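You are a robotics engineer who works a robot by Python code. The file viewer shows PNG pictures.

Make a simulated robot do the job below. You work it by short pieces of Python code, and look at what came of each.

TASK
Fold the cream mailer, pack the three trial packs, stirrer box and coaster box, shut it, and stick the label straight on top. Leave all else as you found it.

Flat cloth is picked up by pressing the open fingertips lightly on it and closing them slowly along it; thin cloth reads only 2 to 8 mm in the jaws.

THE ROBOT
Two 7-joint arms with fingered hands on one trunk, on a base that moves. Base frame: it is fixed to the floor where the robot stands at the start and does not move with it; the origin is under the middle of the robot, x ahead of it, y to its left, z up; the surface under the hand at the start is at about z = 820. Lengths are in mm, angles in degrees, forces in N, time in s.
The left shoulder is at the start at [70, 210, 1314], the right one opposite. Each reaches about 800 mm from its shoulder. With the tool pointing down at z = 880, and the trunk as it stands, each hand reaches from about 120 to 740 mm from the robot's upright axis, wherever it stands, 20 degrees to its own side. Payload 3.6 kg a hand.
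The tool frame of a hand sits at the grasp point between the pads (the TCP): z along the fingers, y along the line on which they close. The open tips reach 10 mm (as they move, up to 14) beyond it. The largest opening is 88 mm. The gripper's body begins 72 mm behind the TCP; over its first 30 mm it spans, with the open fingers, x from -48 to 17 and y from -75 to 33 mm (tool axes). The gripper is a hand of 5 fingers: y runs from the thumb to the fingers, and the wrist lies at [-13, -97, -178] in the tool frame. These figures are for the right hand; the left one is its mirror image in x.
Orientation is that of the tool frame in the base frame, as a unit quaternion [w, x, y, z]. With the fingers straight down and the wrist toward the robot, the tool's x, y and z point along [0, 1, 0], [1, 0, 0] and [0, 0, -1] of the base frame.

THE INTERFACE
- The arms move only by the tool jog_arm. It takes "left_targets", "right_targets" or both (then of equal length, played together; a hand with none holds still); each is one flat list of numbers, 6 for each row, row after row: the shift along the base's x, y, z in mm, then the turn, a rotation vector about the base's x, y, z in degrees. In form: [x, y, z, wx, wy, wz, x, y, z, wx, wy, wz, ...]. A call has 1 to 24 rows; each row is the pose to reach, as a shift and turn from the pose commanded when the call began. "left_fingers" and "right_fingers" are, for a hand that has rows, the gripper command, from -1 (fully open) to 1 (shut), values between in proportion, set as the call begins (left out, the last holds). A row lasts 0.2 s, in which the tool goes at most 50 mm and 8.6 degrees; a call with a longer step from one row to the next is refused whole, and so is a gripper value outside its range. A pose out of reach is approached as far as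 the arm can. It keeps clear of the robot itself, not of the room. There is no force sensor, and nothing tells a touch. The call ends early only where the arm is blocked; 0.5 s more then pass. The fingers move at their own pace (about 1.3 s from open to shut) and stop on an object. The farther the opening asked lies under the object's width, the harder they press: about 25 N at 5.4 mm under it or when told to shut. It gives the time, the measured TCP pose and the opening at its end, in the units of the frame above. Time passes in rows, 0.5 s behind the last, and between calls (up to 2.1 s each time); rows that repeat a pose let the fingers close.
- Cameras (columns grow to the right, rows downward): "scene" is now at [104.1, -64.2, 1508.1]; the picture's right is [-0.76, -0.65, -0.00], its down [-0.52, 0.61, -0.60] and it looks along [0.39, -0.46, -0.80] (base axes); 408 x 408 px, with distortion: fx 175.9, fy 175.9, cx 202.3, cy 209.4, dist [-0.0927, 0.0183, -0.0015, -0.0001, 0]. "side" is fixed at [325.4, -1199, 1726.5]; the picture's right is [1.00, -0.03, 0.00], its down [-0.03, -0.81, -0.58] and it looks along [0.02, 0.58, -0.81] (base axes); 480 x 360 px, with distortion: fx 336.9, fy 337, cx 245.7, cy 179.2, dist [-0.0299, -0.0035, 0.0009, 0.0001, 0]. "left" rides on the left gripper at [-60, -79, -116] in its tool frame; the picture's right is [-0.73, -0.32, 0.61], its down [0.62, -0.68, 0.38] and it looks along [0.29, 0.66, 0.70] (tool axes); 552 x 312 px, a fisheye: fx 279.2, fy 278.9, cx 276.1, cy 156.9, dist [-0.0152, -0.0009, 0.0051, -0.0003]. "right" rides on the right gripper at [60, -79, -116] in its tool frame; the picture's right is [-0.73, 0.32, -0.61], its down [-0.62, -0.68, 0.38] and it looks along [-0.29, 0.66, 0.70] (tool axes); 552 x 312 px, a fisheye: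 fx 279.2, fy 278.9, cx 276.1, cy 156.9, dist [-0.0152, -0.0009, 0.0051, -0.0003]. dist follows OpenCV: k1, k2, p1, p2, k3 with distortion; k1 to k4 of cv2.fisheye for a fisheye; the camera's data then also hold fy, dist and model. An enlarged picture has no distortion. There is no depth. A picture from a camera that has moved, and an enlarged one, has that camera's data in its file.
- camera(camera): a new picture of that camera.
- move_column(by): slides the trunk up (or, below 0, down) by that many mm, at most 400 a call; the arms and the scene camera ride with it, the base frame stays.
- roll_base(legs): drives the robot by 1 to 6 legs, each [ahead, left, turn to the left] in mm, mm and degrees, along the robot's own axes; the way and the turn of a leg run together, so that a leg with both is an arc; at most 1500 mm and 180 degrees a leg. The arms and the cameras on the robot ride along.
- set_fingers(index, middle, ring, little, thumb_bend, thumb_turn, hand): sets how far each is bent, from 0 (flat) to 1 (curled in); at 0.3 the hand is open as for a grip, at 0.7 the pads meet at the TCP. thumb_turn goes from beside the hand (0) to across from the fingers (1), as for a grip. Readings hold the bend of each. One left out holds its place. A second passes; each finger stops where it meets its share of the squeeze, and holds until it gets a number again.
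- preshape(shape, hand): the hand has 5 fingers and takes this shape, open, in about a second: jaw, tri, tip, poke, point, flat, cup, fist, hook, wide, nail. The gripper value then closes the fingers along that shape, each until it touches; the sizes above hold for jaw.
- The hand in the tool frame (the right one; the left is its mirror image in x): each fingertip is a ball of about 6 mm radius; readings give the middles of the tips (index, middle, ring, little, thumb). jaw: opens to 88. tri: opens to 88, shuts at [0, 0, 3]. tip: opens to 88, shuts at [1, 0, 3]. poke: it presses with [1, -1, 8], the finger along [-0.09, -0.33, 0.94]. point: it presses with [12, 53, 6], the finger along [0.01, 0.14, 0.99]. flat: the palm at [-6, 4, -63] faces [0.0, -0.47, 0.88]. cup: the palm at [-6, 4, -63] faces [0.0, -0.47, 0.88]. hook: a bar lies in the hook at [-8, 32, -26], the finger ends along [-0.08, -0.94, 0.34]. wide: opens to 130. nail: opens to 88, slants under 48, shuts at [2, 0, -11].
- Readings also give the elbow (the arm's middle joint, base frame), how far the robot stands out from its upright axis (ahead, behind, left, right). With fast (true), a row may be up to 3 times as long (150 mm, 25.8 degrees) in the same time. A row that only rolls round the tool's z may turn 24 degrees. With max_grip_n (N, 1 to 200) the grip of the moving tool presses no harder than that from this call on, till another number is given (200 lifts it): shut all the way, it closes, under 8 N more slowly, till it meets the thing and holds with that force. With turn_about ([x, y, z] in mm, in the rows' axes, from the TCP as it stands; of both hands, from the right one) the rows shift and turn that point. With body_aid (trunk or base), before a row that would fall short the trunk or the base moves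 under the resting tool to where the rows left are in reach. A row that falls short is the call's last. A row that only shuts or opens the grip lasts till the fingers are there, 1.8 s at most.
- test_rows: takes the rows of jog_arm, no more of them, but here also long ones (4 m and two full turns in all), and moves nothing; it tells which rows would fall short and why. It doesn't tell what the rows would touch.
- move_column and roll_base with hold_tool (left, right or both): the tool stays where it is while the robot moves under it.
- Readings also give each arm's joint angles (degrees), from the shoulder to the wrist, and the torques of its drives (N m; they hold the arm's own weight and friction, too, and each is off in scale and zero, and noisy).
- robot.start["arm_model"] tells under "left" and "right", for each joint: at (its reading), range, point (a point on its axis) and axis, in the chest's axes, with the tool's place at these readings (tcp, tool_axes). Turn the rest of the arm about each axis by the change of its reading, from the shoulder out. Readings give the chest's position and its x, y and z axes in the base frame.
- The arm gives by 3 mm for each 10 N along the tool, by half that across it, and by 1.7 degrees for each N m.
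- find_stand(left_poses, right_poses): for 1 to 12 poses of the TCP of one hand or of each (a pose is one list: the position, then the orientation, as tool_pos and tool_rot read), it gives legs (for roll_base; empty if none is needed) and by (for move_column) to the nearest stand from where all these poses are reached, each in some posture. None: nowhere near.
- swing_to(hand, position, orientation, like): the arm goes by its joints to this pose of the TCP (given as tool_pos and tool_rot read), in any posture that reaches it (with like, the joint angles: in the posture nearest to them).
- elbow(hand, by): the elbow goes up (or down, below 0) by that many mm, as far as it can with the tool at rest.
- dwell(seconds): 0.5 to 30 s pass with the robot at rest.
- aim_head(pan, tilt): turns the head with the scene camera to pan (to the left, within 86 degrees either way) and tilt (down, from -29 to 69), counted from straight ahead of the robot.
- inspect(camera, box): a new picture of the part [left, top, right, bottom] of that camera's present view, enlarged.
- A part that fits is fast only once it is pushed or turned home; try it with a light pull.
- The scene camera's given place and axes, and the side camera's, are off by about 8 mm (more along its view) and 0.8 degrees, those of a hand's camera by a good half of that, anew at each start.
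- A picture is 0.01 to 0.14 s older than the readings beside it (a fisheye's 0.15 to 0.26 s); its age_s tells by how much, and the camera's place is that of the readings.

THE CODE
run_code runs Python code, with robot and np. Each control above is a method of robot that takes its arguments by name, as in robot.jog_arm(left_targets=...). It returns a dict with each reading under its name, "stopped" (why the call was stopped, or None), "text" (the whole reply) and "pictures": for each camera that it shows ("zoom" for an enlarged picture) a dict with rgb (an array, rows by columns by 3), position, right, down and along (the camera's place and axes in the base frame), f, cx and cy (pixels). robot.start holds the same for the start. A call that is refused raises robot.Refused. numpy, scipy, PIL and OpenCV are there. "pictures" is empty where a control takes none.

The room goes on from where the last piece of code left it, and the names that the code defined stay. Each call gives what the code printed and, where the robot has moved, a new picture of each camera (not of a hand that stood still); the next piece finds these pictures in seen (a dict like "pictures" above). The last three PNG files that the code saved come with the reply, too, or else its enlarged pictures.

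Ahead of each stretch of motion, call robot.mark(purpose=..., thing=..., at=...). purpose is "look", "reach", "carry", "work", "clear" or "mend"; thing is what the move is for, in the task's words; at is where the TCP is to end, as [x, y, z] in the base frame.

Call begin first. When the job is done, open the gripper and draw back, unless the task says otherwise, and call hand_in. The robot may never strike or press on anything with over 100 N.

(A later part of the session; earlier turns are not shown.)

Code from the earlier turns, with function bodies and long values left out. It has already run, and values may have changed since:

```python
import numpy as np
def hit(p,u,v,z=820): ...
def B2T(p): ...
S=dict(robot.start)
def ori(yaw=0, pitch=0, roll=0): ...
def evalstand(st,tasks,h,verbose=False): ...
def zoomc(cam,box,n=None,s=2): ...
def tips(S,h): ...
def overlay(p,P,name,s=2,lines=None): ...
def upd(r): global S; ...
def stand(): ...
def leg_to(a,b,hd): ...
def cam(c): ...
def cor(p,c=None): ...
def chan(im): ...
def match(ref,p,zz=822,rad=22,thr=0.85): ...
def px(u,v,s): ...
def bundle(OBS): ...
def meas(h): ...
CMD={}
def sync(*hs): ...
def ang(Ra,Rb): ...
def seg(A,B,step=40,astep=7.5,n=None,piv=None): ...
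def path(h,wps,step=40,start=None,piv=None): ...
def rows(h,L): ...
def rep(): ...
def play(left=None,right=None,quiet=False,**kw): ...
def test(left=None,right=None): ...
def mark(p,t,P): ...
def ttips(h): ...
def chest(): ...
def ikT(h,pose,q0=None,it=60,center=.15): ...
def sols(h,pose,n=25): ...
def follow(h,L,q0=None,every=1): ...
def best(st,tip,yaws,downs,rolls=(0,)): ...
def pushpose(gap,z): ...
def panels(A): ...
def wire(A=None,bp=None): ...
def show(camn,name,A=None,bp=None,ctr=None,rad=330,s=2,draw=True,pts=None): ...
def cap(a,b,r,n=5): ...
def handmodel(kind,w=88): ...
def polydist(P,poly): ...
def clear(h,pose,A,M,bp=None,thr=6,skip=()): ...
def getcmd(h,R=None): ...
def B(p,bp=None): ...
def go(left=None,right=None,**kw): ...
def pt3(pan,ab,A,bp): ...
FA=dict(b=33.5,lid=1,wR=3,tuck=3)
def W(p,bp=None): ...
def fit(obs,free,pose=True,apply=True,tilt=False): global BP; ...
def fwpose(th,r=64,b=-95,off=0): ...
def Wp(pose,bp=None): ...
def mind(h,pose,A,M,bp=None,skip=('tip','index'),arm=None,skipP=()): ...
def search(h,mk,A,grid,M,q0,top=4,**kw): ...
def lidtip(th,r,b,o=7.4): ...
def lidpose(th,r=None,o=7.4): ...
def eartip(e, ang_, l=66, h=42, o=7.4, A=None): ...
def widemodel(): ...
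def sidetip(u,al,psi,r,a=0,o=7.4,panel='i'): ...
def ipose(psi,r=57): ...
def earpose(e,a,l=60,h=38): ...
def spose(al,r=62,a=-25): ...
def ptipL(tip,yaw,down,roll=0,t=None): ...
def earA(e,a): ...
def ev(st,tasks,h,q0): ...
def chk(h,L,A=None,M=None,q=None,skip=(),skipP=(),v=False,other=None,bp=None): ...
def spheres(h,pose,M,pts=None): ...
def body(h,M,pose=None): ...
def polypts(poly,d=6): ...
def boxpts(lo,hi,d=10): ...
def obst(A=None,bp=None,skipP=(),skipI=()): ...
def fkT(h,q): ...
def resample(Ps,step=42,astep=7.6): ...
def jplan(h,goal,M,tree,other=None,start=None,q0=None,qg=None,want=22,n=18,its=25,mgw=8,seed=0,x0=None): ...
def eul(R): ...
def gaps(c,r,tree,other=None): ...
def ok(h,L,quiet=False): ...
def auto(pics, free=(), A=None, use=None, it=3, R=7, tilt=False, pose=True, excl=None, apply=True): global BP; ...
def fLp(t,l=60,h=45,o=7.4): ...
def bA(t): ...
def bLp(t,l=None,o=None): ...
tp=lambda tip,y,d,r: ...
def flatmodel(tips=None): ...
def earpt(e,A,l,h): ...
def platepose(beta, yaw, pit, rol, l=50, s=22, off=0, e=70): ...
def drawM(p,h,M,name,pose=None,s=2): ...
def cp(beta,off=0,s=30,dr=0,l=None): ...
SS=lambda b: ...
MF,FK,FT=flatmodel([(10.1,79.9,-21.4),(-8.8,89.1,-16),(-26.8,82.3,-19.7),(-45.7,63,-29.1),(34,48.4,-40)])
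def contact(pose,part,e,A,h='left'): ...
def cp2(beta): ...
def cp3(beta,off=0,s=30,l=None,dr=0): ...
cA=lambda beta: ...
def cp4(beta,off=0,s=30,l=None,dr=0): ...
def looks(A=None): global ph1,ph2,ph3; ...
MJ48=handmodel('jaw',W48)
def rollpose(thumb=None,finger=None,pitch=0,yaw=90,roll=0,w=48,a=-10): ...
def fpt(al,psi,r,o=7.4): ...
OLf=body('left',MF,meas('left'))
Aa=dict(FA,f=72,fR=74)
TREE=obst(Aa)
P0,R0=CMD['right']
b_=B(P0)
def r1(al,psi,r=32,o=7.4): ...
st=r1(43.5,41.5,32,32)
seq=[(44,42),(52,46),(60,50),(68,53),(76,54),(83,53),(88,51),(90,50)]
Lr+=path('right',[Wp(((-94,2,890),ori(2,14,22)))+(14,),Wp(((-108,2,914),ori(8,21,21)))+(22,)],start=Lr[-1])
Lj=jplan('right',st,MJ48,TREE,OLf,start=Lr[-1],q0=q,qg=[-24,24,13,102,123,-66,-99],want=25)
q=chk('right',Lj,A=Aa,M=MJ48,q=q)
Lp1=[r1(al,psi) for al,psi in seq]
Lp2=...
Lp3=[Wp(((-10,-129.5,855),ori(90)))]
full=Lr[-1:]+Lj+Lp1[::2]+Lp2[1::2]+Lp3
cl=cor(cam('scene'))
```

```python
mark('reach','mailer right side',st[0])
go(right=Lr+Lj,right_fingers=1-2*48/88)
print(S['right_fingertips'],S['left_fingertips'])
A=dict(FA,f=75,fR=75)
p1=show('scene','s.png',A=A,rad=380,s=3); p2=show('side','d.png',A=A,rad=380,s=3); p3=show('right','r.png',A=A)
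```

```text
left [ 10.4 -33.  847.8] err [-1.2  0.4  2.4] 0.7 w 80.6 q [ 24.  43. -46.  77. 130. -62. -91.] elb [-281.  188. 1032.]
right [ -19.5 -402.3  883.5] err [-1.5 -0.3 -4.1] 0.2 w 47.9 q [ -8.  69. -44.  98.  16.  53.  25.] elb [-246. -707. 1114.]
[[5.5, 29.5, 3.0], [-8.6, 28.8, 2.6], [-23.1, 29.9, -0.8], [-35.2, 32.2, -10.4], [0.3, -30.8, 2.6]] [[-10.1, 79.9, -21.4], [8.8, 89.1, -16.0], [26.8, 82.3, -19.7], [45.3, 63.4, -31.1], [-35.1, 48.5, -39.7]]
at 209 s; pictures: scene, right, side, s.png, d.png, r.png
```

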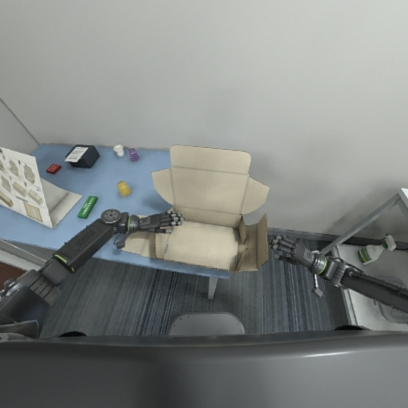

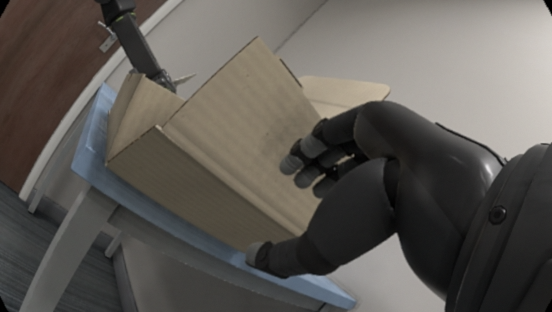

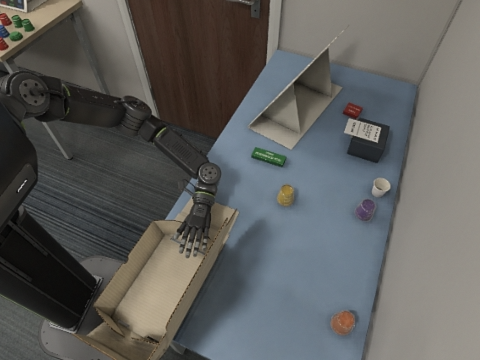

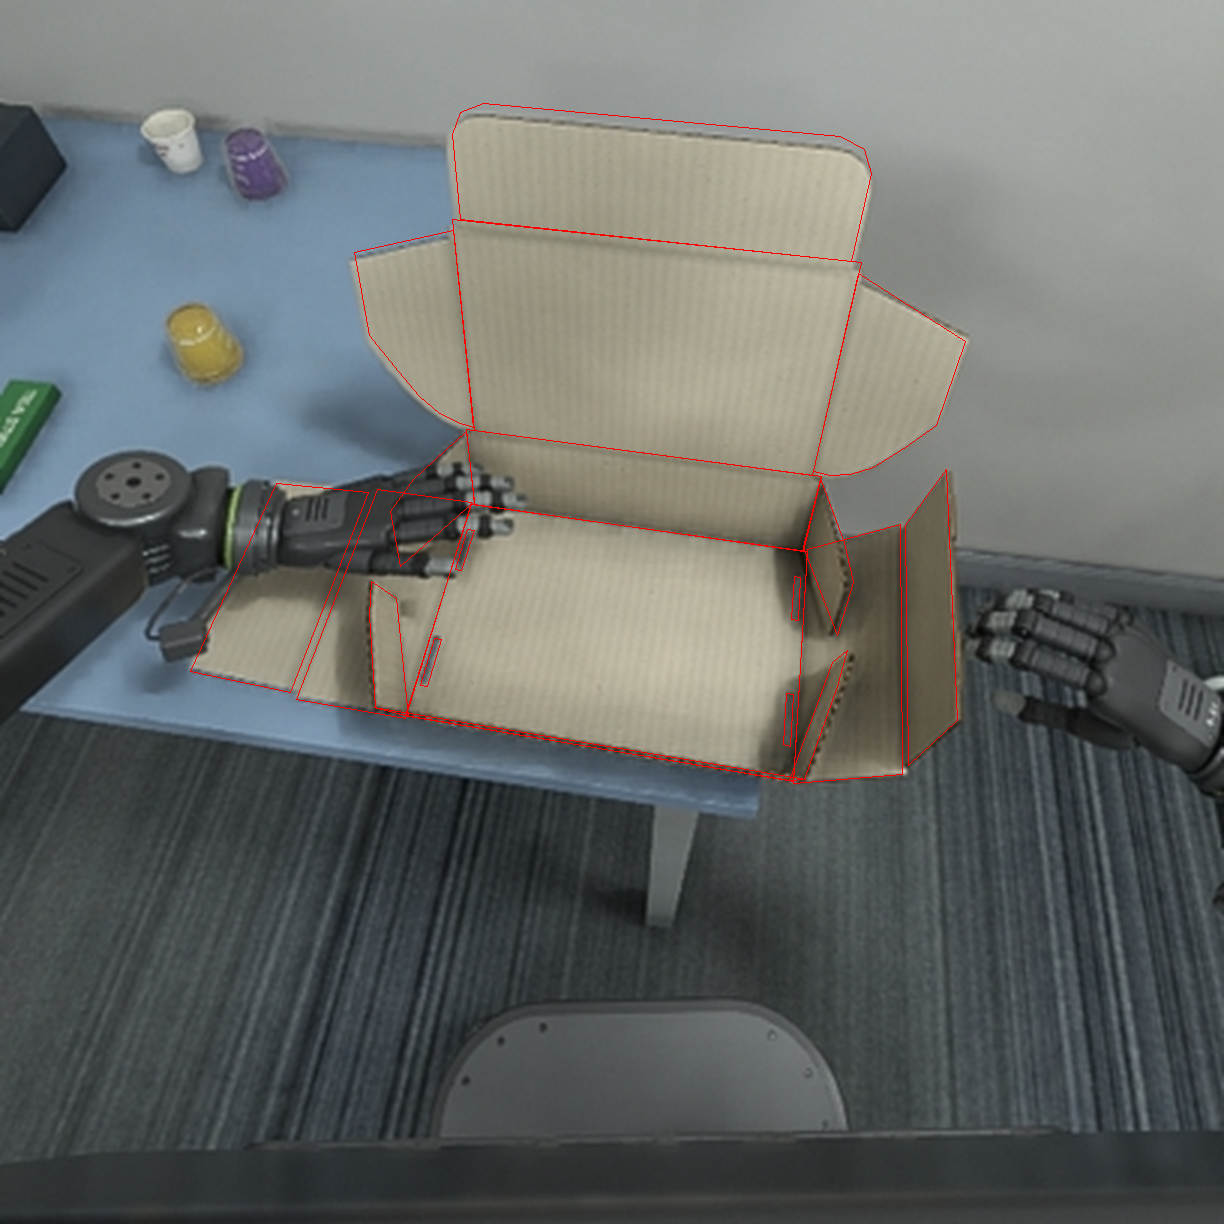

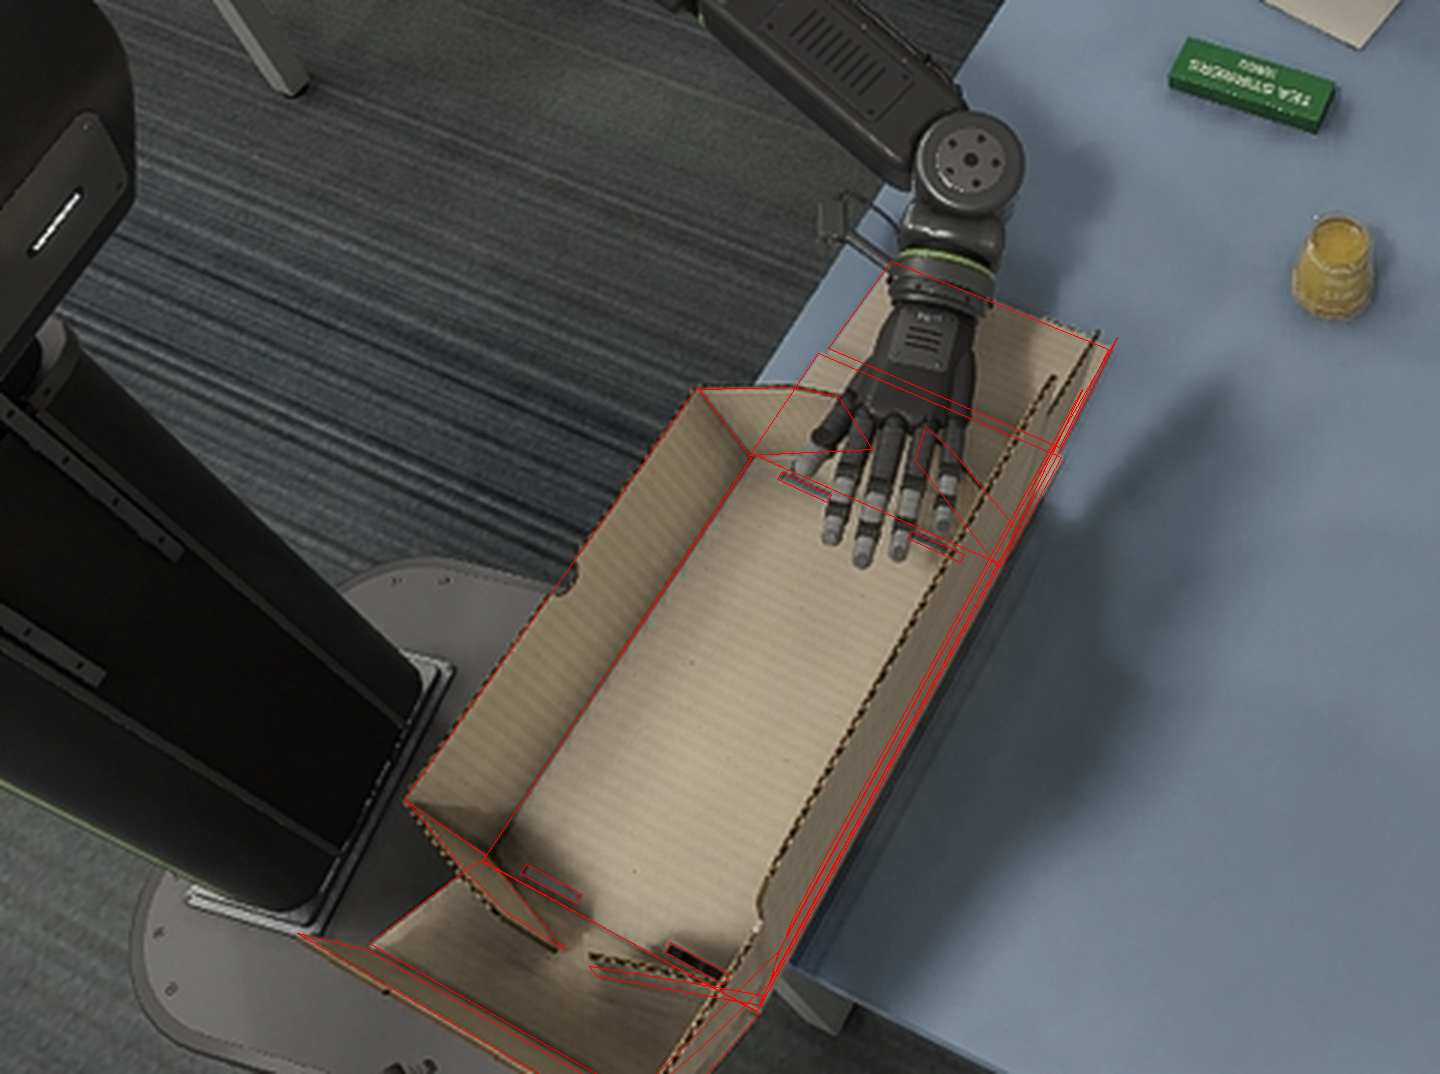

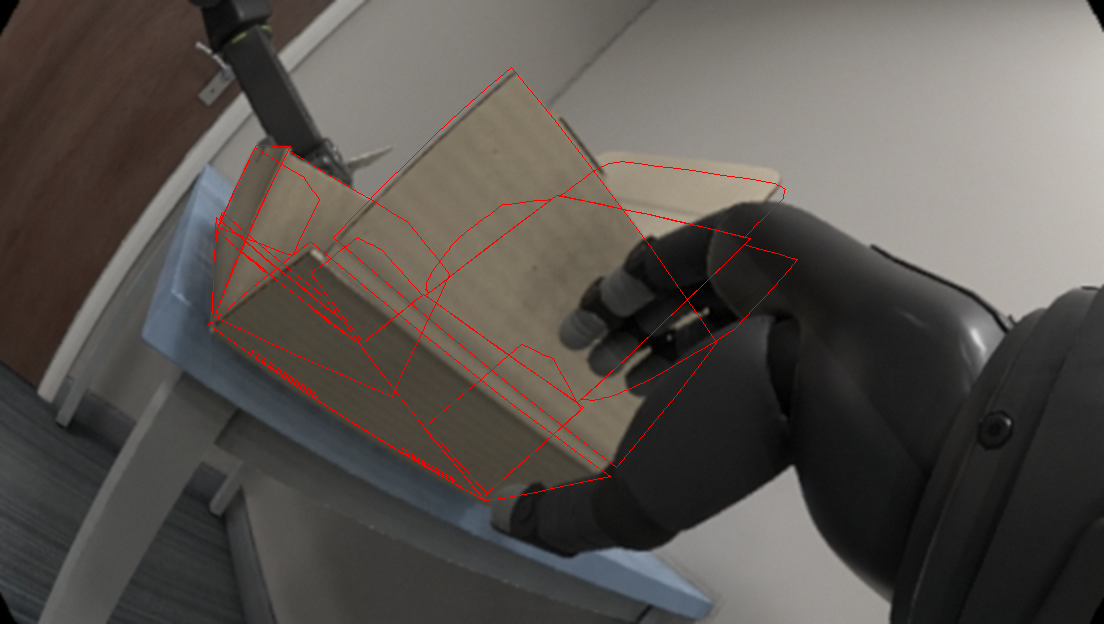

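```python
FA.update(f=75,fR=74,b=79.5,bR=76)
seq=[(44,42),(51,45),(58,49),(65,52),(72,54),(78,54),(83,53),(87,52),(90,51)]
Lp1=[r1(44,42,32,18)]+[r1(al,psi) for al,psi in seq]
mark('work','mailer right side',Lp1[-1][0]); go(right=Lp1)
print(S['right_fingertips'],B(ttips('right')).round(1))
A=dict(FA,sR=87,iR=58,fR=89,bR=89)
p1=show('scene','s.png',A=A,rad=330,s=3); p2=show('side','d.png',A=A,rad=380,s=3); p3=show('right','r.png',A=A)
```

```text
left [ 10.8 -33.6 845.4] err [-0.8 -0.2 -0. ] 0.3 w 80.6 q [ 24.  42. -46.  77. 130. -62. -91.] elb [-283.  187. 1035.]
right [  -9.4 -288.9  908. ] err [ 1.8 -1.3 -0.2] 0.4 w 48.0 q [ 13.  59. -56. 101.  -2.  45.  42.] elb [-203. -667. 1073.]
[[5.5, 29.5, 3.0], [-9.2, 29.6, 3.7], [-23.1, 29.9, -0.8], [-35.2, 32.2, -10.4], [0.4, -31.1, 2.2]] [[ -13.6 -110.5  931.4]
 [   1.1 -111.4  931. ]
 [  14.5 -116.5  933.6]
 [  25.9 -124.6  940.6]
 [ -12.3 -143.8  880.5]]
at 211 s; pictures: scene, right, side, s.png, d.png, r.png
```

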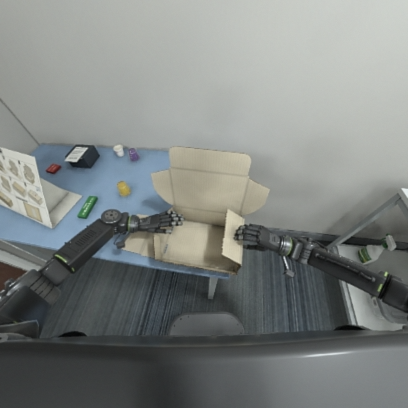

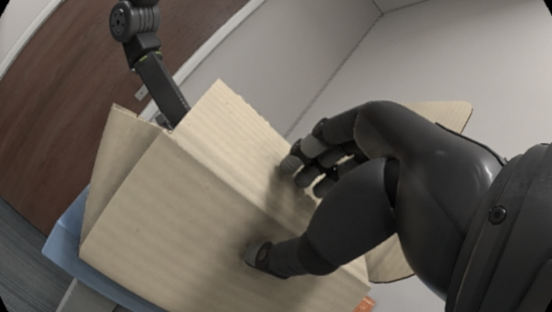

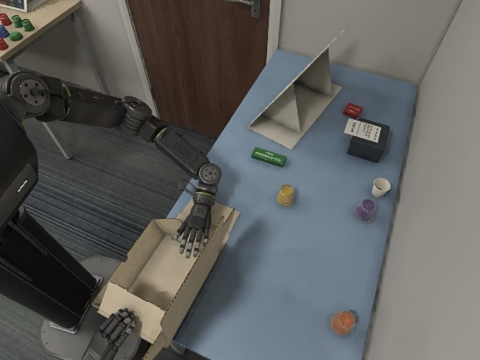

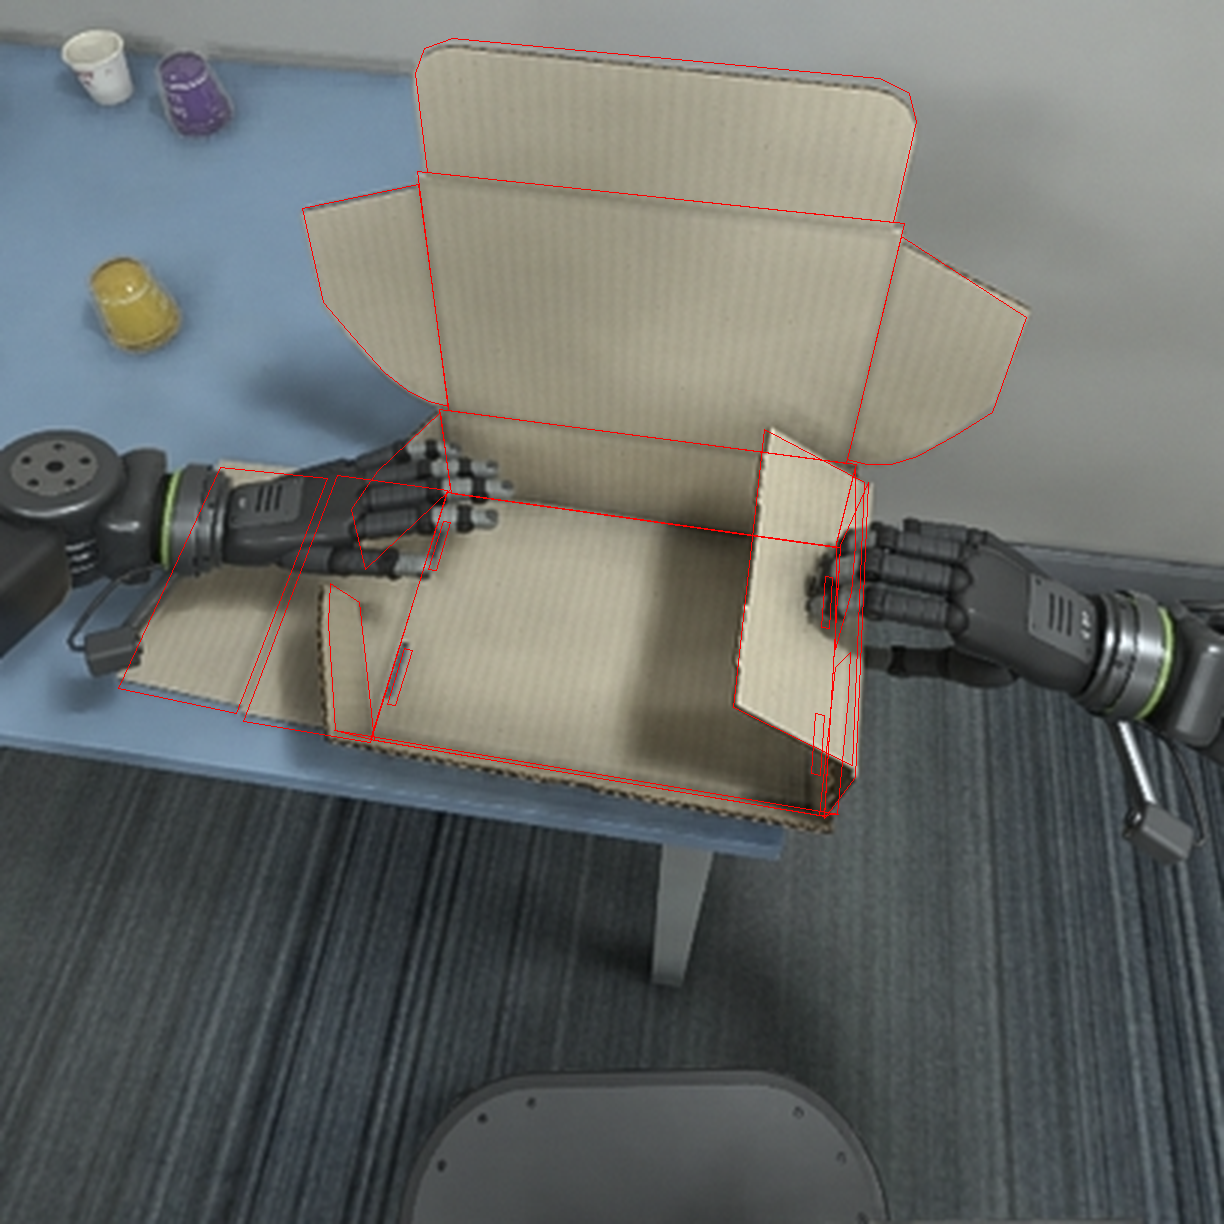

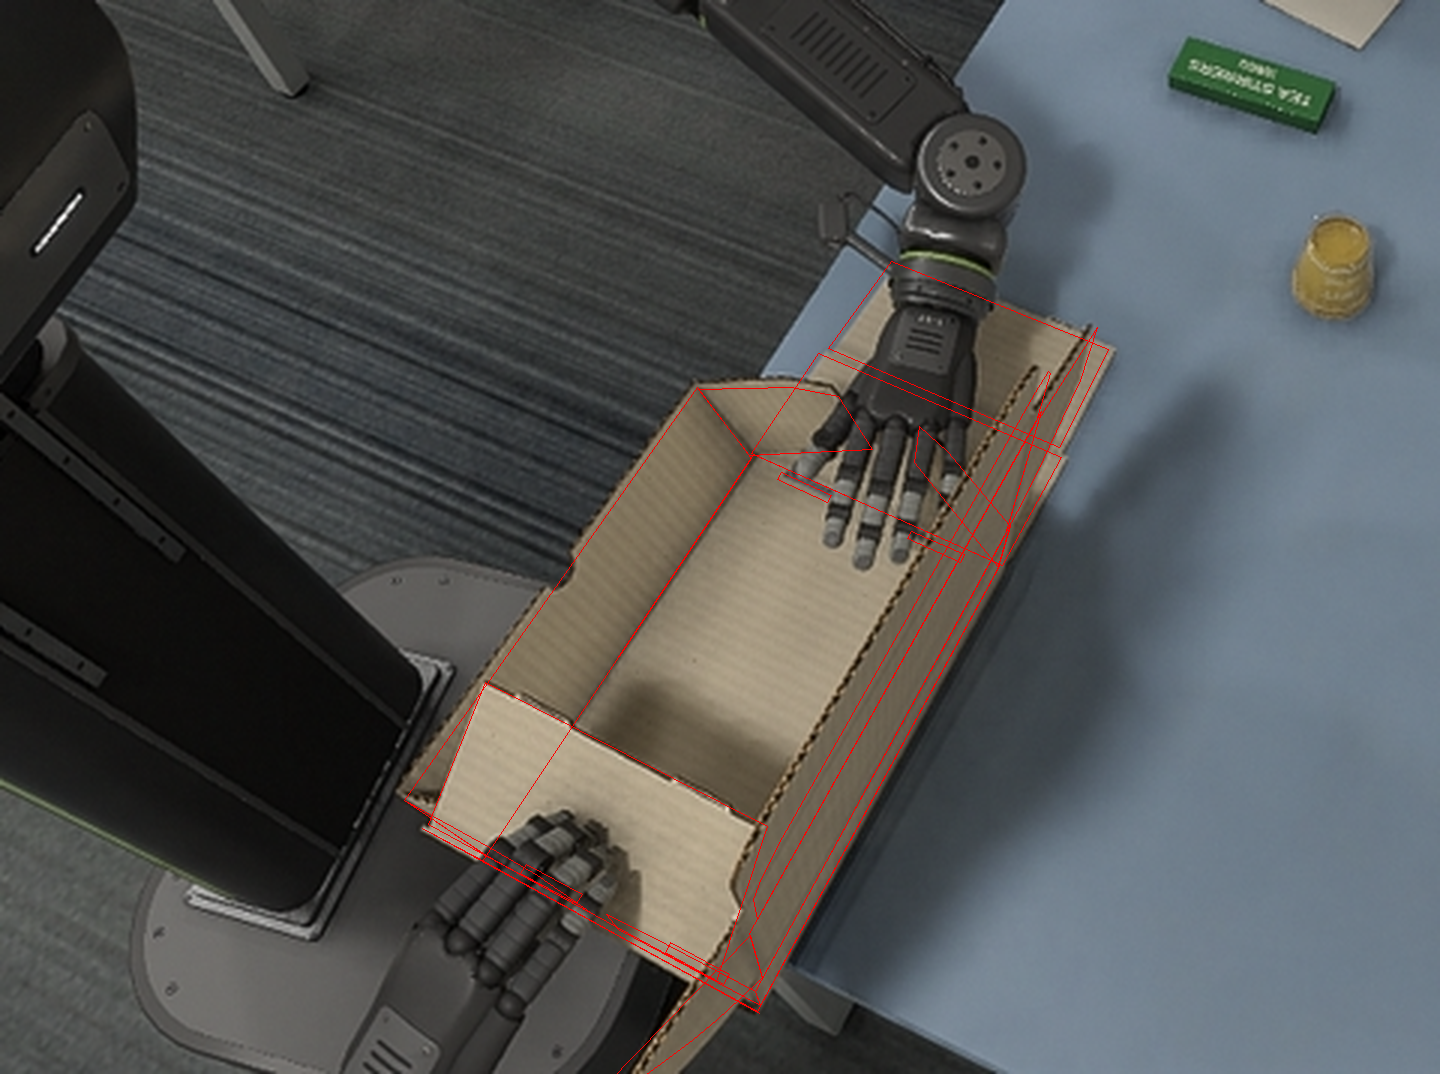

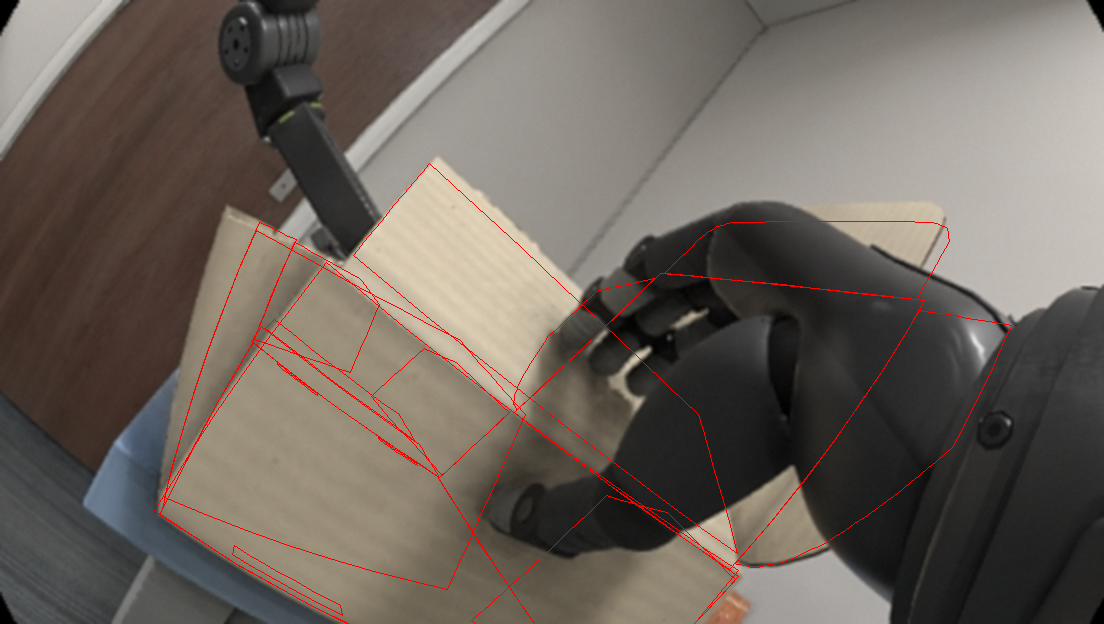

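```python
FA.update(sR=87,iR=57,fR=89,bR=89,f=71,b=81)
A_,bp_=fit([(p2,3,[('iL',84,293.5,1116,349),('iR',-81,-293.5,485,683),('iR',81,-293.5,763,826),('sR',-88,-211,426,829),('f',-164.5,-129.5,398,794),('f',-164.5,129.5,695,381),('wL',303,192,1090,327)]),
 (p1,3,[('iL',-81,293.5,119,681),('iL',81,293.5,220,462),('iR',-81,-293.5,736,703),('iR',81,-293.5,771,428),('sR',-88,-211,857,776),('f',-164.5,-129.5,831,831),('f',-164.5,129.5,329,740),('base',-28,126.5,406,644),('base',-64,126.5,388,699),('wR',303,-192,1030,313),('wL',303,192,302,211),('sR',88,-211,873,483)]),
 (p3,2,[('iR',-81,-293.5,435,157),('sR',-88,-132.5,160,512)])],['sR','iR','f','b'],tilt=True)
print(B(ttips('right')).round(1))
pl=show('left','l.png',draw=False)
```

```text
BP [   5.2 -158.8   -1.6    0.9   -0.3    0.2] {'sR': 86.1, 'iR': 57.5, 'f': 69.4, 'b': 80.6} res [ 1.  1. -1.  1.  1.  3. -1. -0. -0. -1. -2.  1.  2. -2. -1.  0.  0. -0.
  0.  1. -1. -0. -1.  0.  1. -1.  0.  0.  0. -0.  1.  0. -1.  6. -1. -2.
 -2. -1. -0.  1. -0. -1.]
[[-1.440e+01 -1.117e+02  9.314e+02]
 [ 3.000e-01 -1.125e+02  9.310e+02]
 [ 1.370e+01 -1.175e+02  9.336e+02]
 [ 2.510e+01 -1.256e+02  9.406e+02]
 [-1.290e+01 -1.450e+02  8.805e+02]]
at 211 s; pictures: l.png
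```

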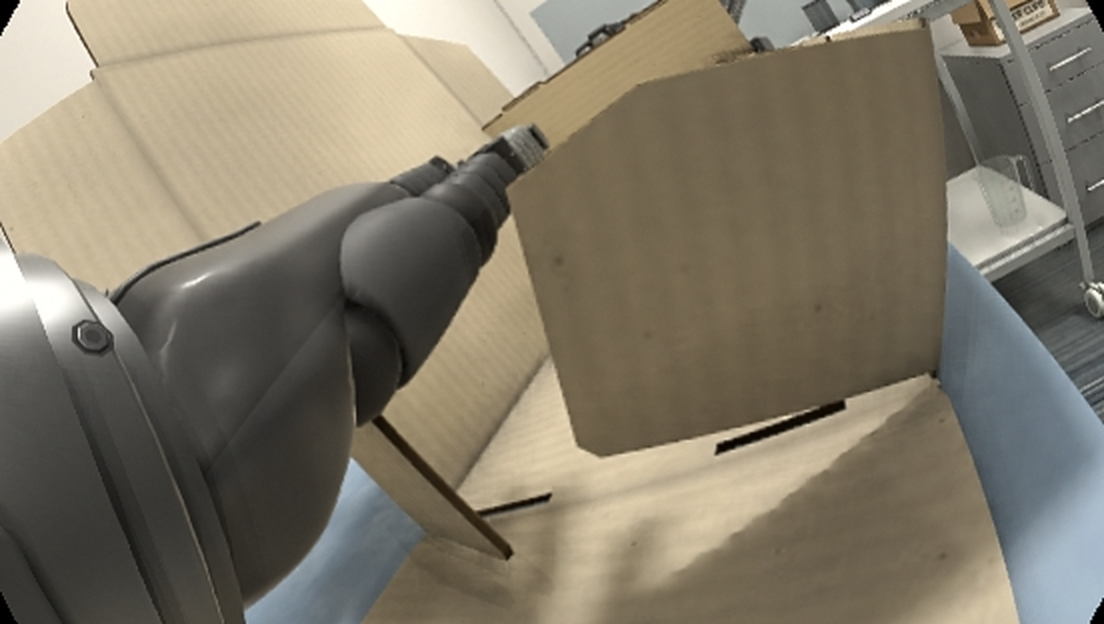

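```python
def r2(p,tb=-141.3): return rollpose(thumb=(tb,np.interp(p,[0,58],[50,59])),pitch=p,yaw=np.interp(p,[30,58],[90,84]),a=-13)
Lp2=[r2(57,-143),r2(54,-141.5)]+[r2(p) for p in (50,46,42,38,35)]
mark('work','mailer right side',Lp2[-1][0]); go(right=Lp2)
print(S['right_fingertips'],B(ttips('right')).round(1))
A=dict(FA,sR=89,iR=93,fR=92,bR=90,f=76)
p1=show('scene','s.png',A=A,rad=330,s=3); p2=show('side','d.png',A=A,rad=380,s=3); p3=show('right','r.png',A=A)
```

```text
left [ 10.5 -34.2 847.5] err [-1.1 -0.7  2.1] 0.4 w 80.6 q [ 24.  43. -46.  77. 130. -62. -91.] elb [-283.  187. 1035.]
right [  -9.3 -278.   897.8] err [ 1.4 -1.4  1.4] 0.6 w 48.0 q [ 37.  64. -77. 111. -25.  25.  71.] elb [-151. -675. 1123.]
[[5.5, 29.5, 3.0], [-9.9, 31.5, 3.1], [-23.1, 29.9, -0.8], [-35.2, 32.2, -10.4], [0.1, -30.5, 2.3]] [[-1.610e+01 -9.370e+01  9.125e+02]
 [-6.000e-01 -9.230e+01  9.136e+02]
 [ 1.250e+01 -9.620e+01  9.158e+02]
 [ 2.450e+01 -1.002e+02  9.250e+02]
 [-1.170e+01 -1.430e+02  8.782e+02]]
at 213 s; pictures: scene, right, side, s.png, d.png, r.png
```

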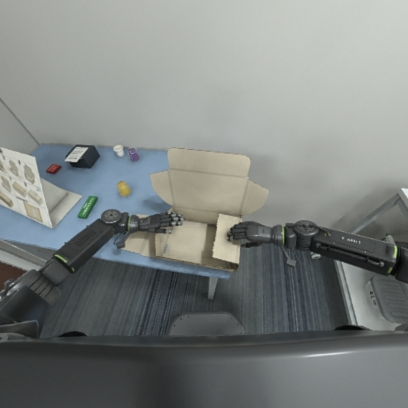

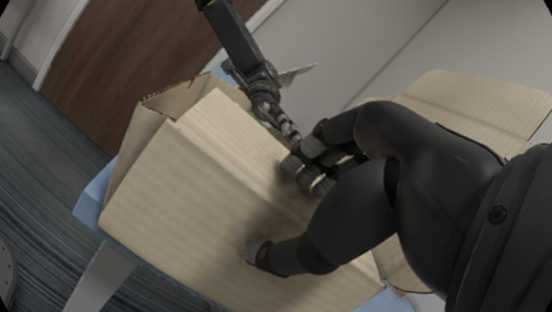

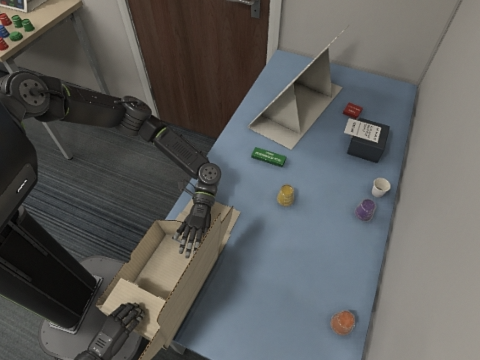

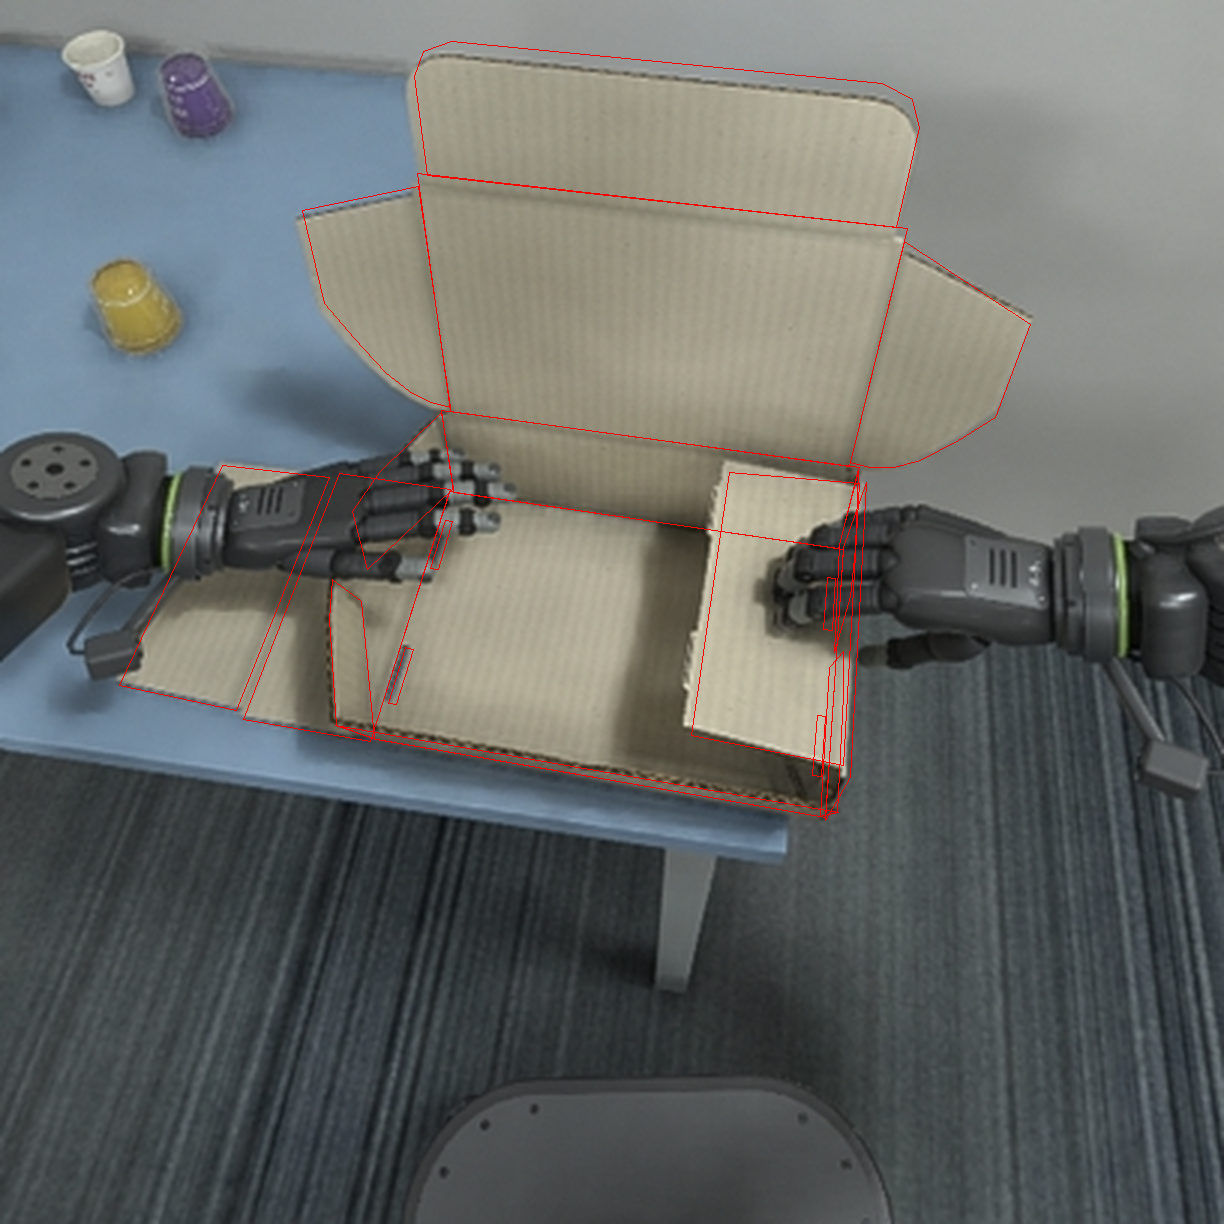

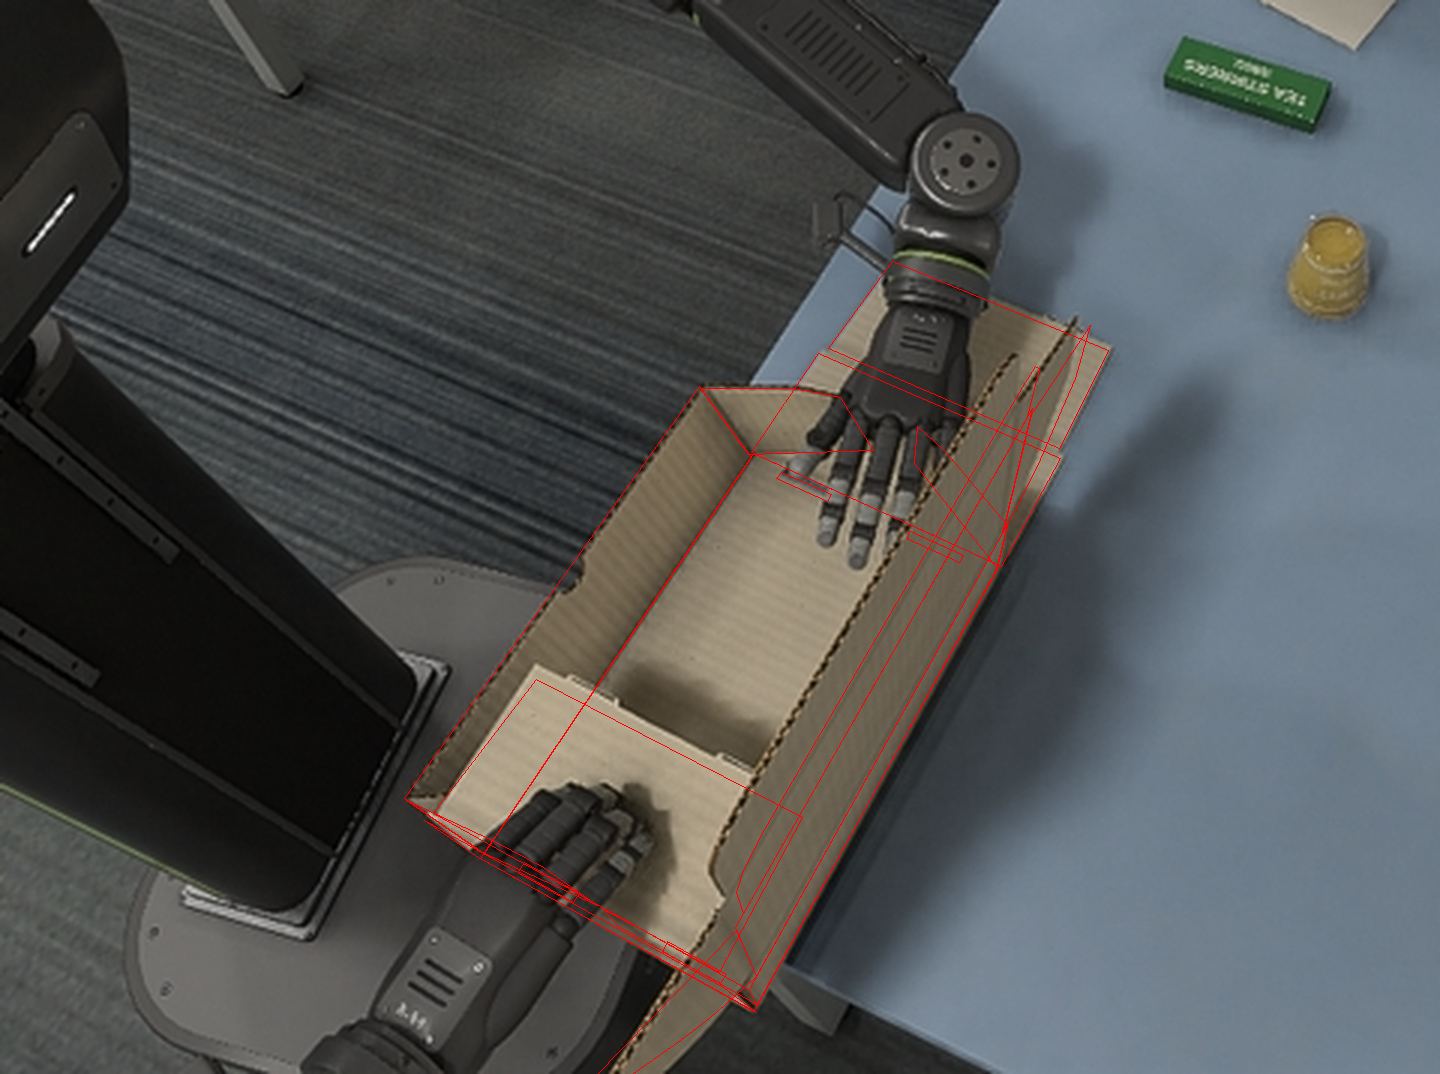

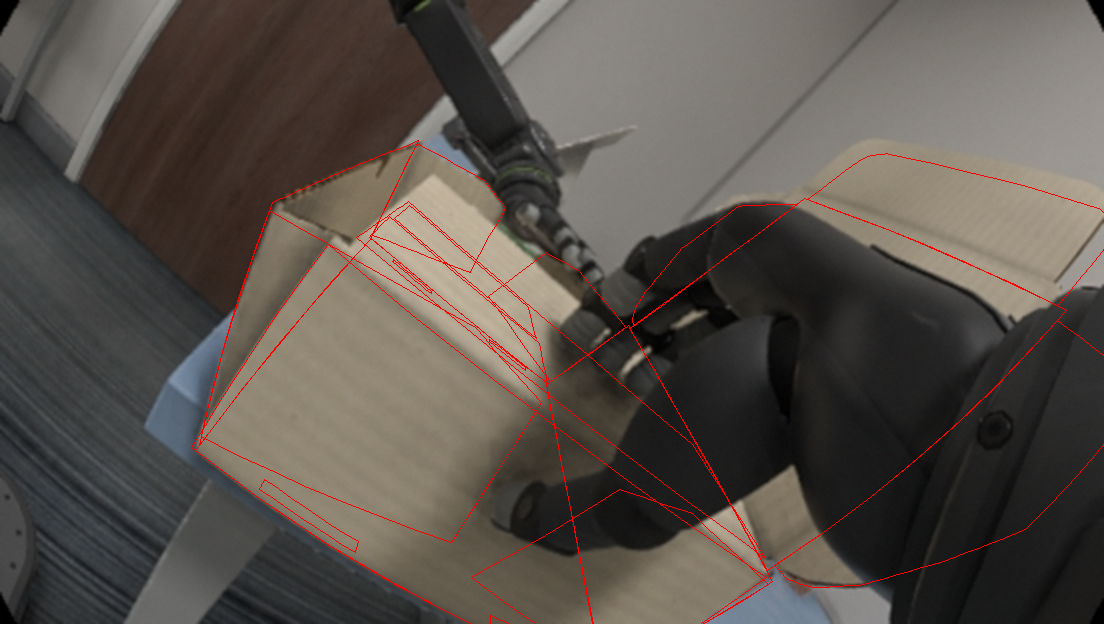

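```python
Lp2=[r2(p) for p in (30,25,20,15,10,5,1)]
mark('work','mailer right side',Lp2[-1][0]); go(right=Lp2)
print(S['right_fingertips'],B(ttips('right')).round(1))
A=dict(FA,sR=89,iR=125,fR=92,bR=90,f=84,b=85)
p1=show('scene','s.png',A=A,rad=330,s=3); p2=show('side','d.png',A=A,rad=380,s=3); p3=show('right','r.png',A=A)
```

```text
STOPPED stopped in row 7 (right hand): the arm was blocked; the commanded pose is now the measured one
TROUBLE ['right'] t: 216.3
left_tool_pos: [175.6, -783.4, 845.6]
left_tool_rot: [0.304, 0.944, -0.056, -0.113]
left_width: 80.6
left_shape: flat
left_bend: [0.01, 0.0, 0.0, 0.01, 0.32, 0.0]
left_fingertips: [[-10.1, 79.9, -21.4], [8.8, 89.1, -16.0], [26.8, 82.3, -19.7], [46.2, 62.6, -29.3], [-35.1, 48.5, -39.7]]
left_joint angles: [24.5, 42.5, -45.9, 77.1, 130.3, -62.0, -91.0]
left_joint torques: [10.61, 5.73, 3.4, 2.7, 0.6, 0.01, 0.11]
left_elbow: [7.1, -454.8, 1034.3]
right_tool_pos: [63.1, -989.2, 904.5]
right_tool_rot: [0.033, 0.234, 0.967, 0.097]
right_width: 43.1
right_shape: jaw
right_bend: [0.48, 0.51, 
left [  9.1 -34.4 845.6] err [-2.4 -0.9  0.2] 0.2 w 80.6 q [ 24.  42. -46.  77. 130. -62. -91.] elb [-283.  192. 1034.]
right [  -5.3 -268.5  904.5] err [ 5.7  1.3 29.6] 10.8 w 43.1 q [  18.   49.  -40.  120. -105.   55.  142.] elb [-176. -634. 1045.]
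Traceback (most recent call last):
  File "code121", line 2, in <module>
    mark('work','mailer right side',Lp2[-1][0]); go(right=Lp2)
                                                 ~~^^^^^^^^^^^
  File "code28", line 23, in go
    if all([ok(h,L) for h,L in(('left',left),('right',right)) if L]): return play(left,right,**kw)
                                                                             ~~~~^^^^^^^^^^^^^^^^^
  File "code15", line 38, in play
    print('TROUBLE',bad,r['text'][:600]); rep(); raise RuntimeError('stopped')
                                                 ^^^^^^^^^^^^^^^^^^^^^^^^^^^^^
RuntimeError: stopped
at 216 s; pictures: scene, right, side
```

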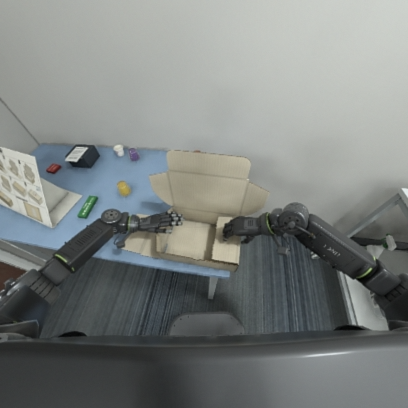

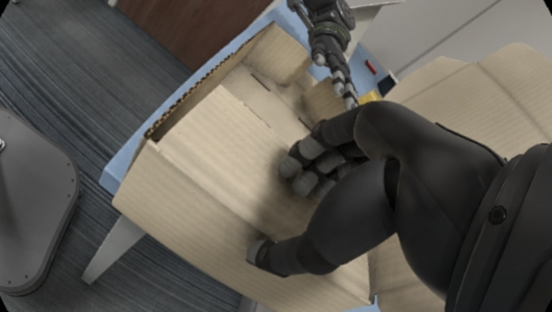

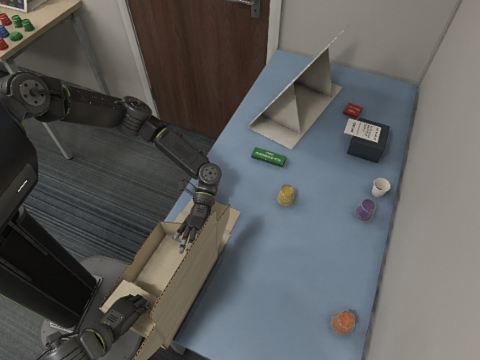

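```python
print(S['text']); sync('right'); print(B(ttips('right')).round(1), eul(CMD['right'][1]))
A=dict(FA,sR=89,iR=100,fR=92,bR=90,f=82,b=85)
p1=show('scene','s.png',A=A,rad=250,s=3,draw=False); p2=show('side','d.png',A=A,rad=300,s=3,draw=False); p3=show('right','r.png',A=A,draw=False)
```

```text
t: 216.3
left_tool_pos: [175.6, -783.4, 845.6]
left_tool_rot: [0.304, 0.944, -0.056, -0.113]
left_width: 80.6
left_shape: flat
left_bend: [0.01, 0.0, 0.0, 0.01, 0.32, 0.0]
left_fingertips: [[-10.1, 79.9, -21.4], [8.8, 89.1, -16.0], [26.8, 82.3, -19.7], [46.2, 62.6, -29.3], [-35.1, 48.5, -39.7]]
left_joint angles: [24.5, 42.5, -45.9, 77.1, 130.3, -62.0, -91.0]
left_joint torques: [10.61, 5.73, 3.4, 2.7, 0.6, 0.01, 0.11]
left_elbow: [7.1, -454.8, 1034.3]
right_tool_pos: [63.1, -989.2, 904.5]
right_tool_rot: [0.033, 0.234, 0.967, 0.097]
right_width: 43.1
right_shape: jaw
right_bend: [0.48, 0.51, 0.49, 0.49, 0.5, 1.0]
right_fingertips: [[5.6, 29.0, 4.6], [-8.0, 25.7, 4.9], [-22.8, 29.2, -0.4], [-36.0, 31.1, -10.4], [0.2, -29.3, 2.1]]
right_joint angles: [17.5, 49.0, -39.7, 120.2, -104.9, 55.0, 142.5]
right_joint torques: [4.82, 5.67, 2.99, 0.51, -0.45, 0.33, -0.12]
right_elbow: [-246.7, -1247.4, 1045.2]
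right joints allow a turn about the tool's z of: [50.0, -270.0]
trunk travel left (down, up): [-781.0, 159.0]
robot x, y, heading: [-281.8, -792.0, -15.4]
stands out: [505.0, 267.0, 477.0, 507.0]
chest position: [-281.5, -793.4, 1243.2]
chest axes: [[0.9631, -0.2692, -0.0008], [0.2692, 0.9631, 0.0005], [0.0007, -0.0007, 1.0]]
head pan, tilt: [0.0, 55.1]
stopped in row 7 (right hand): the arm was blocked; the commanded pose is now the measured one
[[-1.270e+01 -8.050e+01  9.058e+02]
 [ 9.000e-01 -8.390e+01  9.051e+02]
 [ 1.560e+01 -8.160e+01  9.112e+02]
 [ 2.860e+01 -8.190e+01  9.217e+02]
 [-7.700e+00 -1.382e+02  8.965e+02]] [88. 12. -1.]
at 216 s; pictures: s.png, d.png, r.png
```

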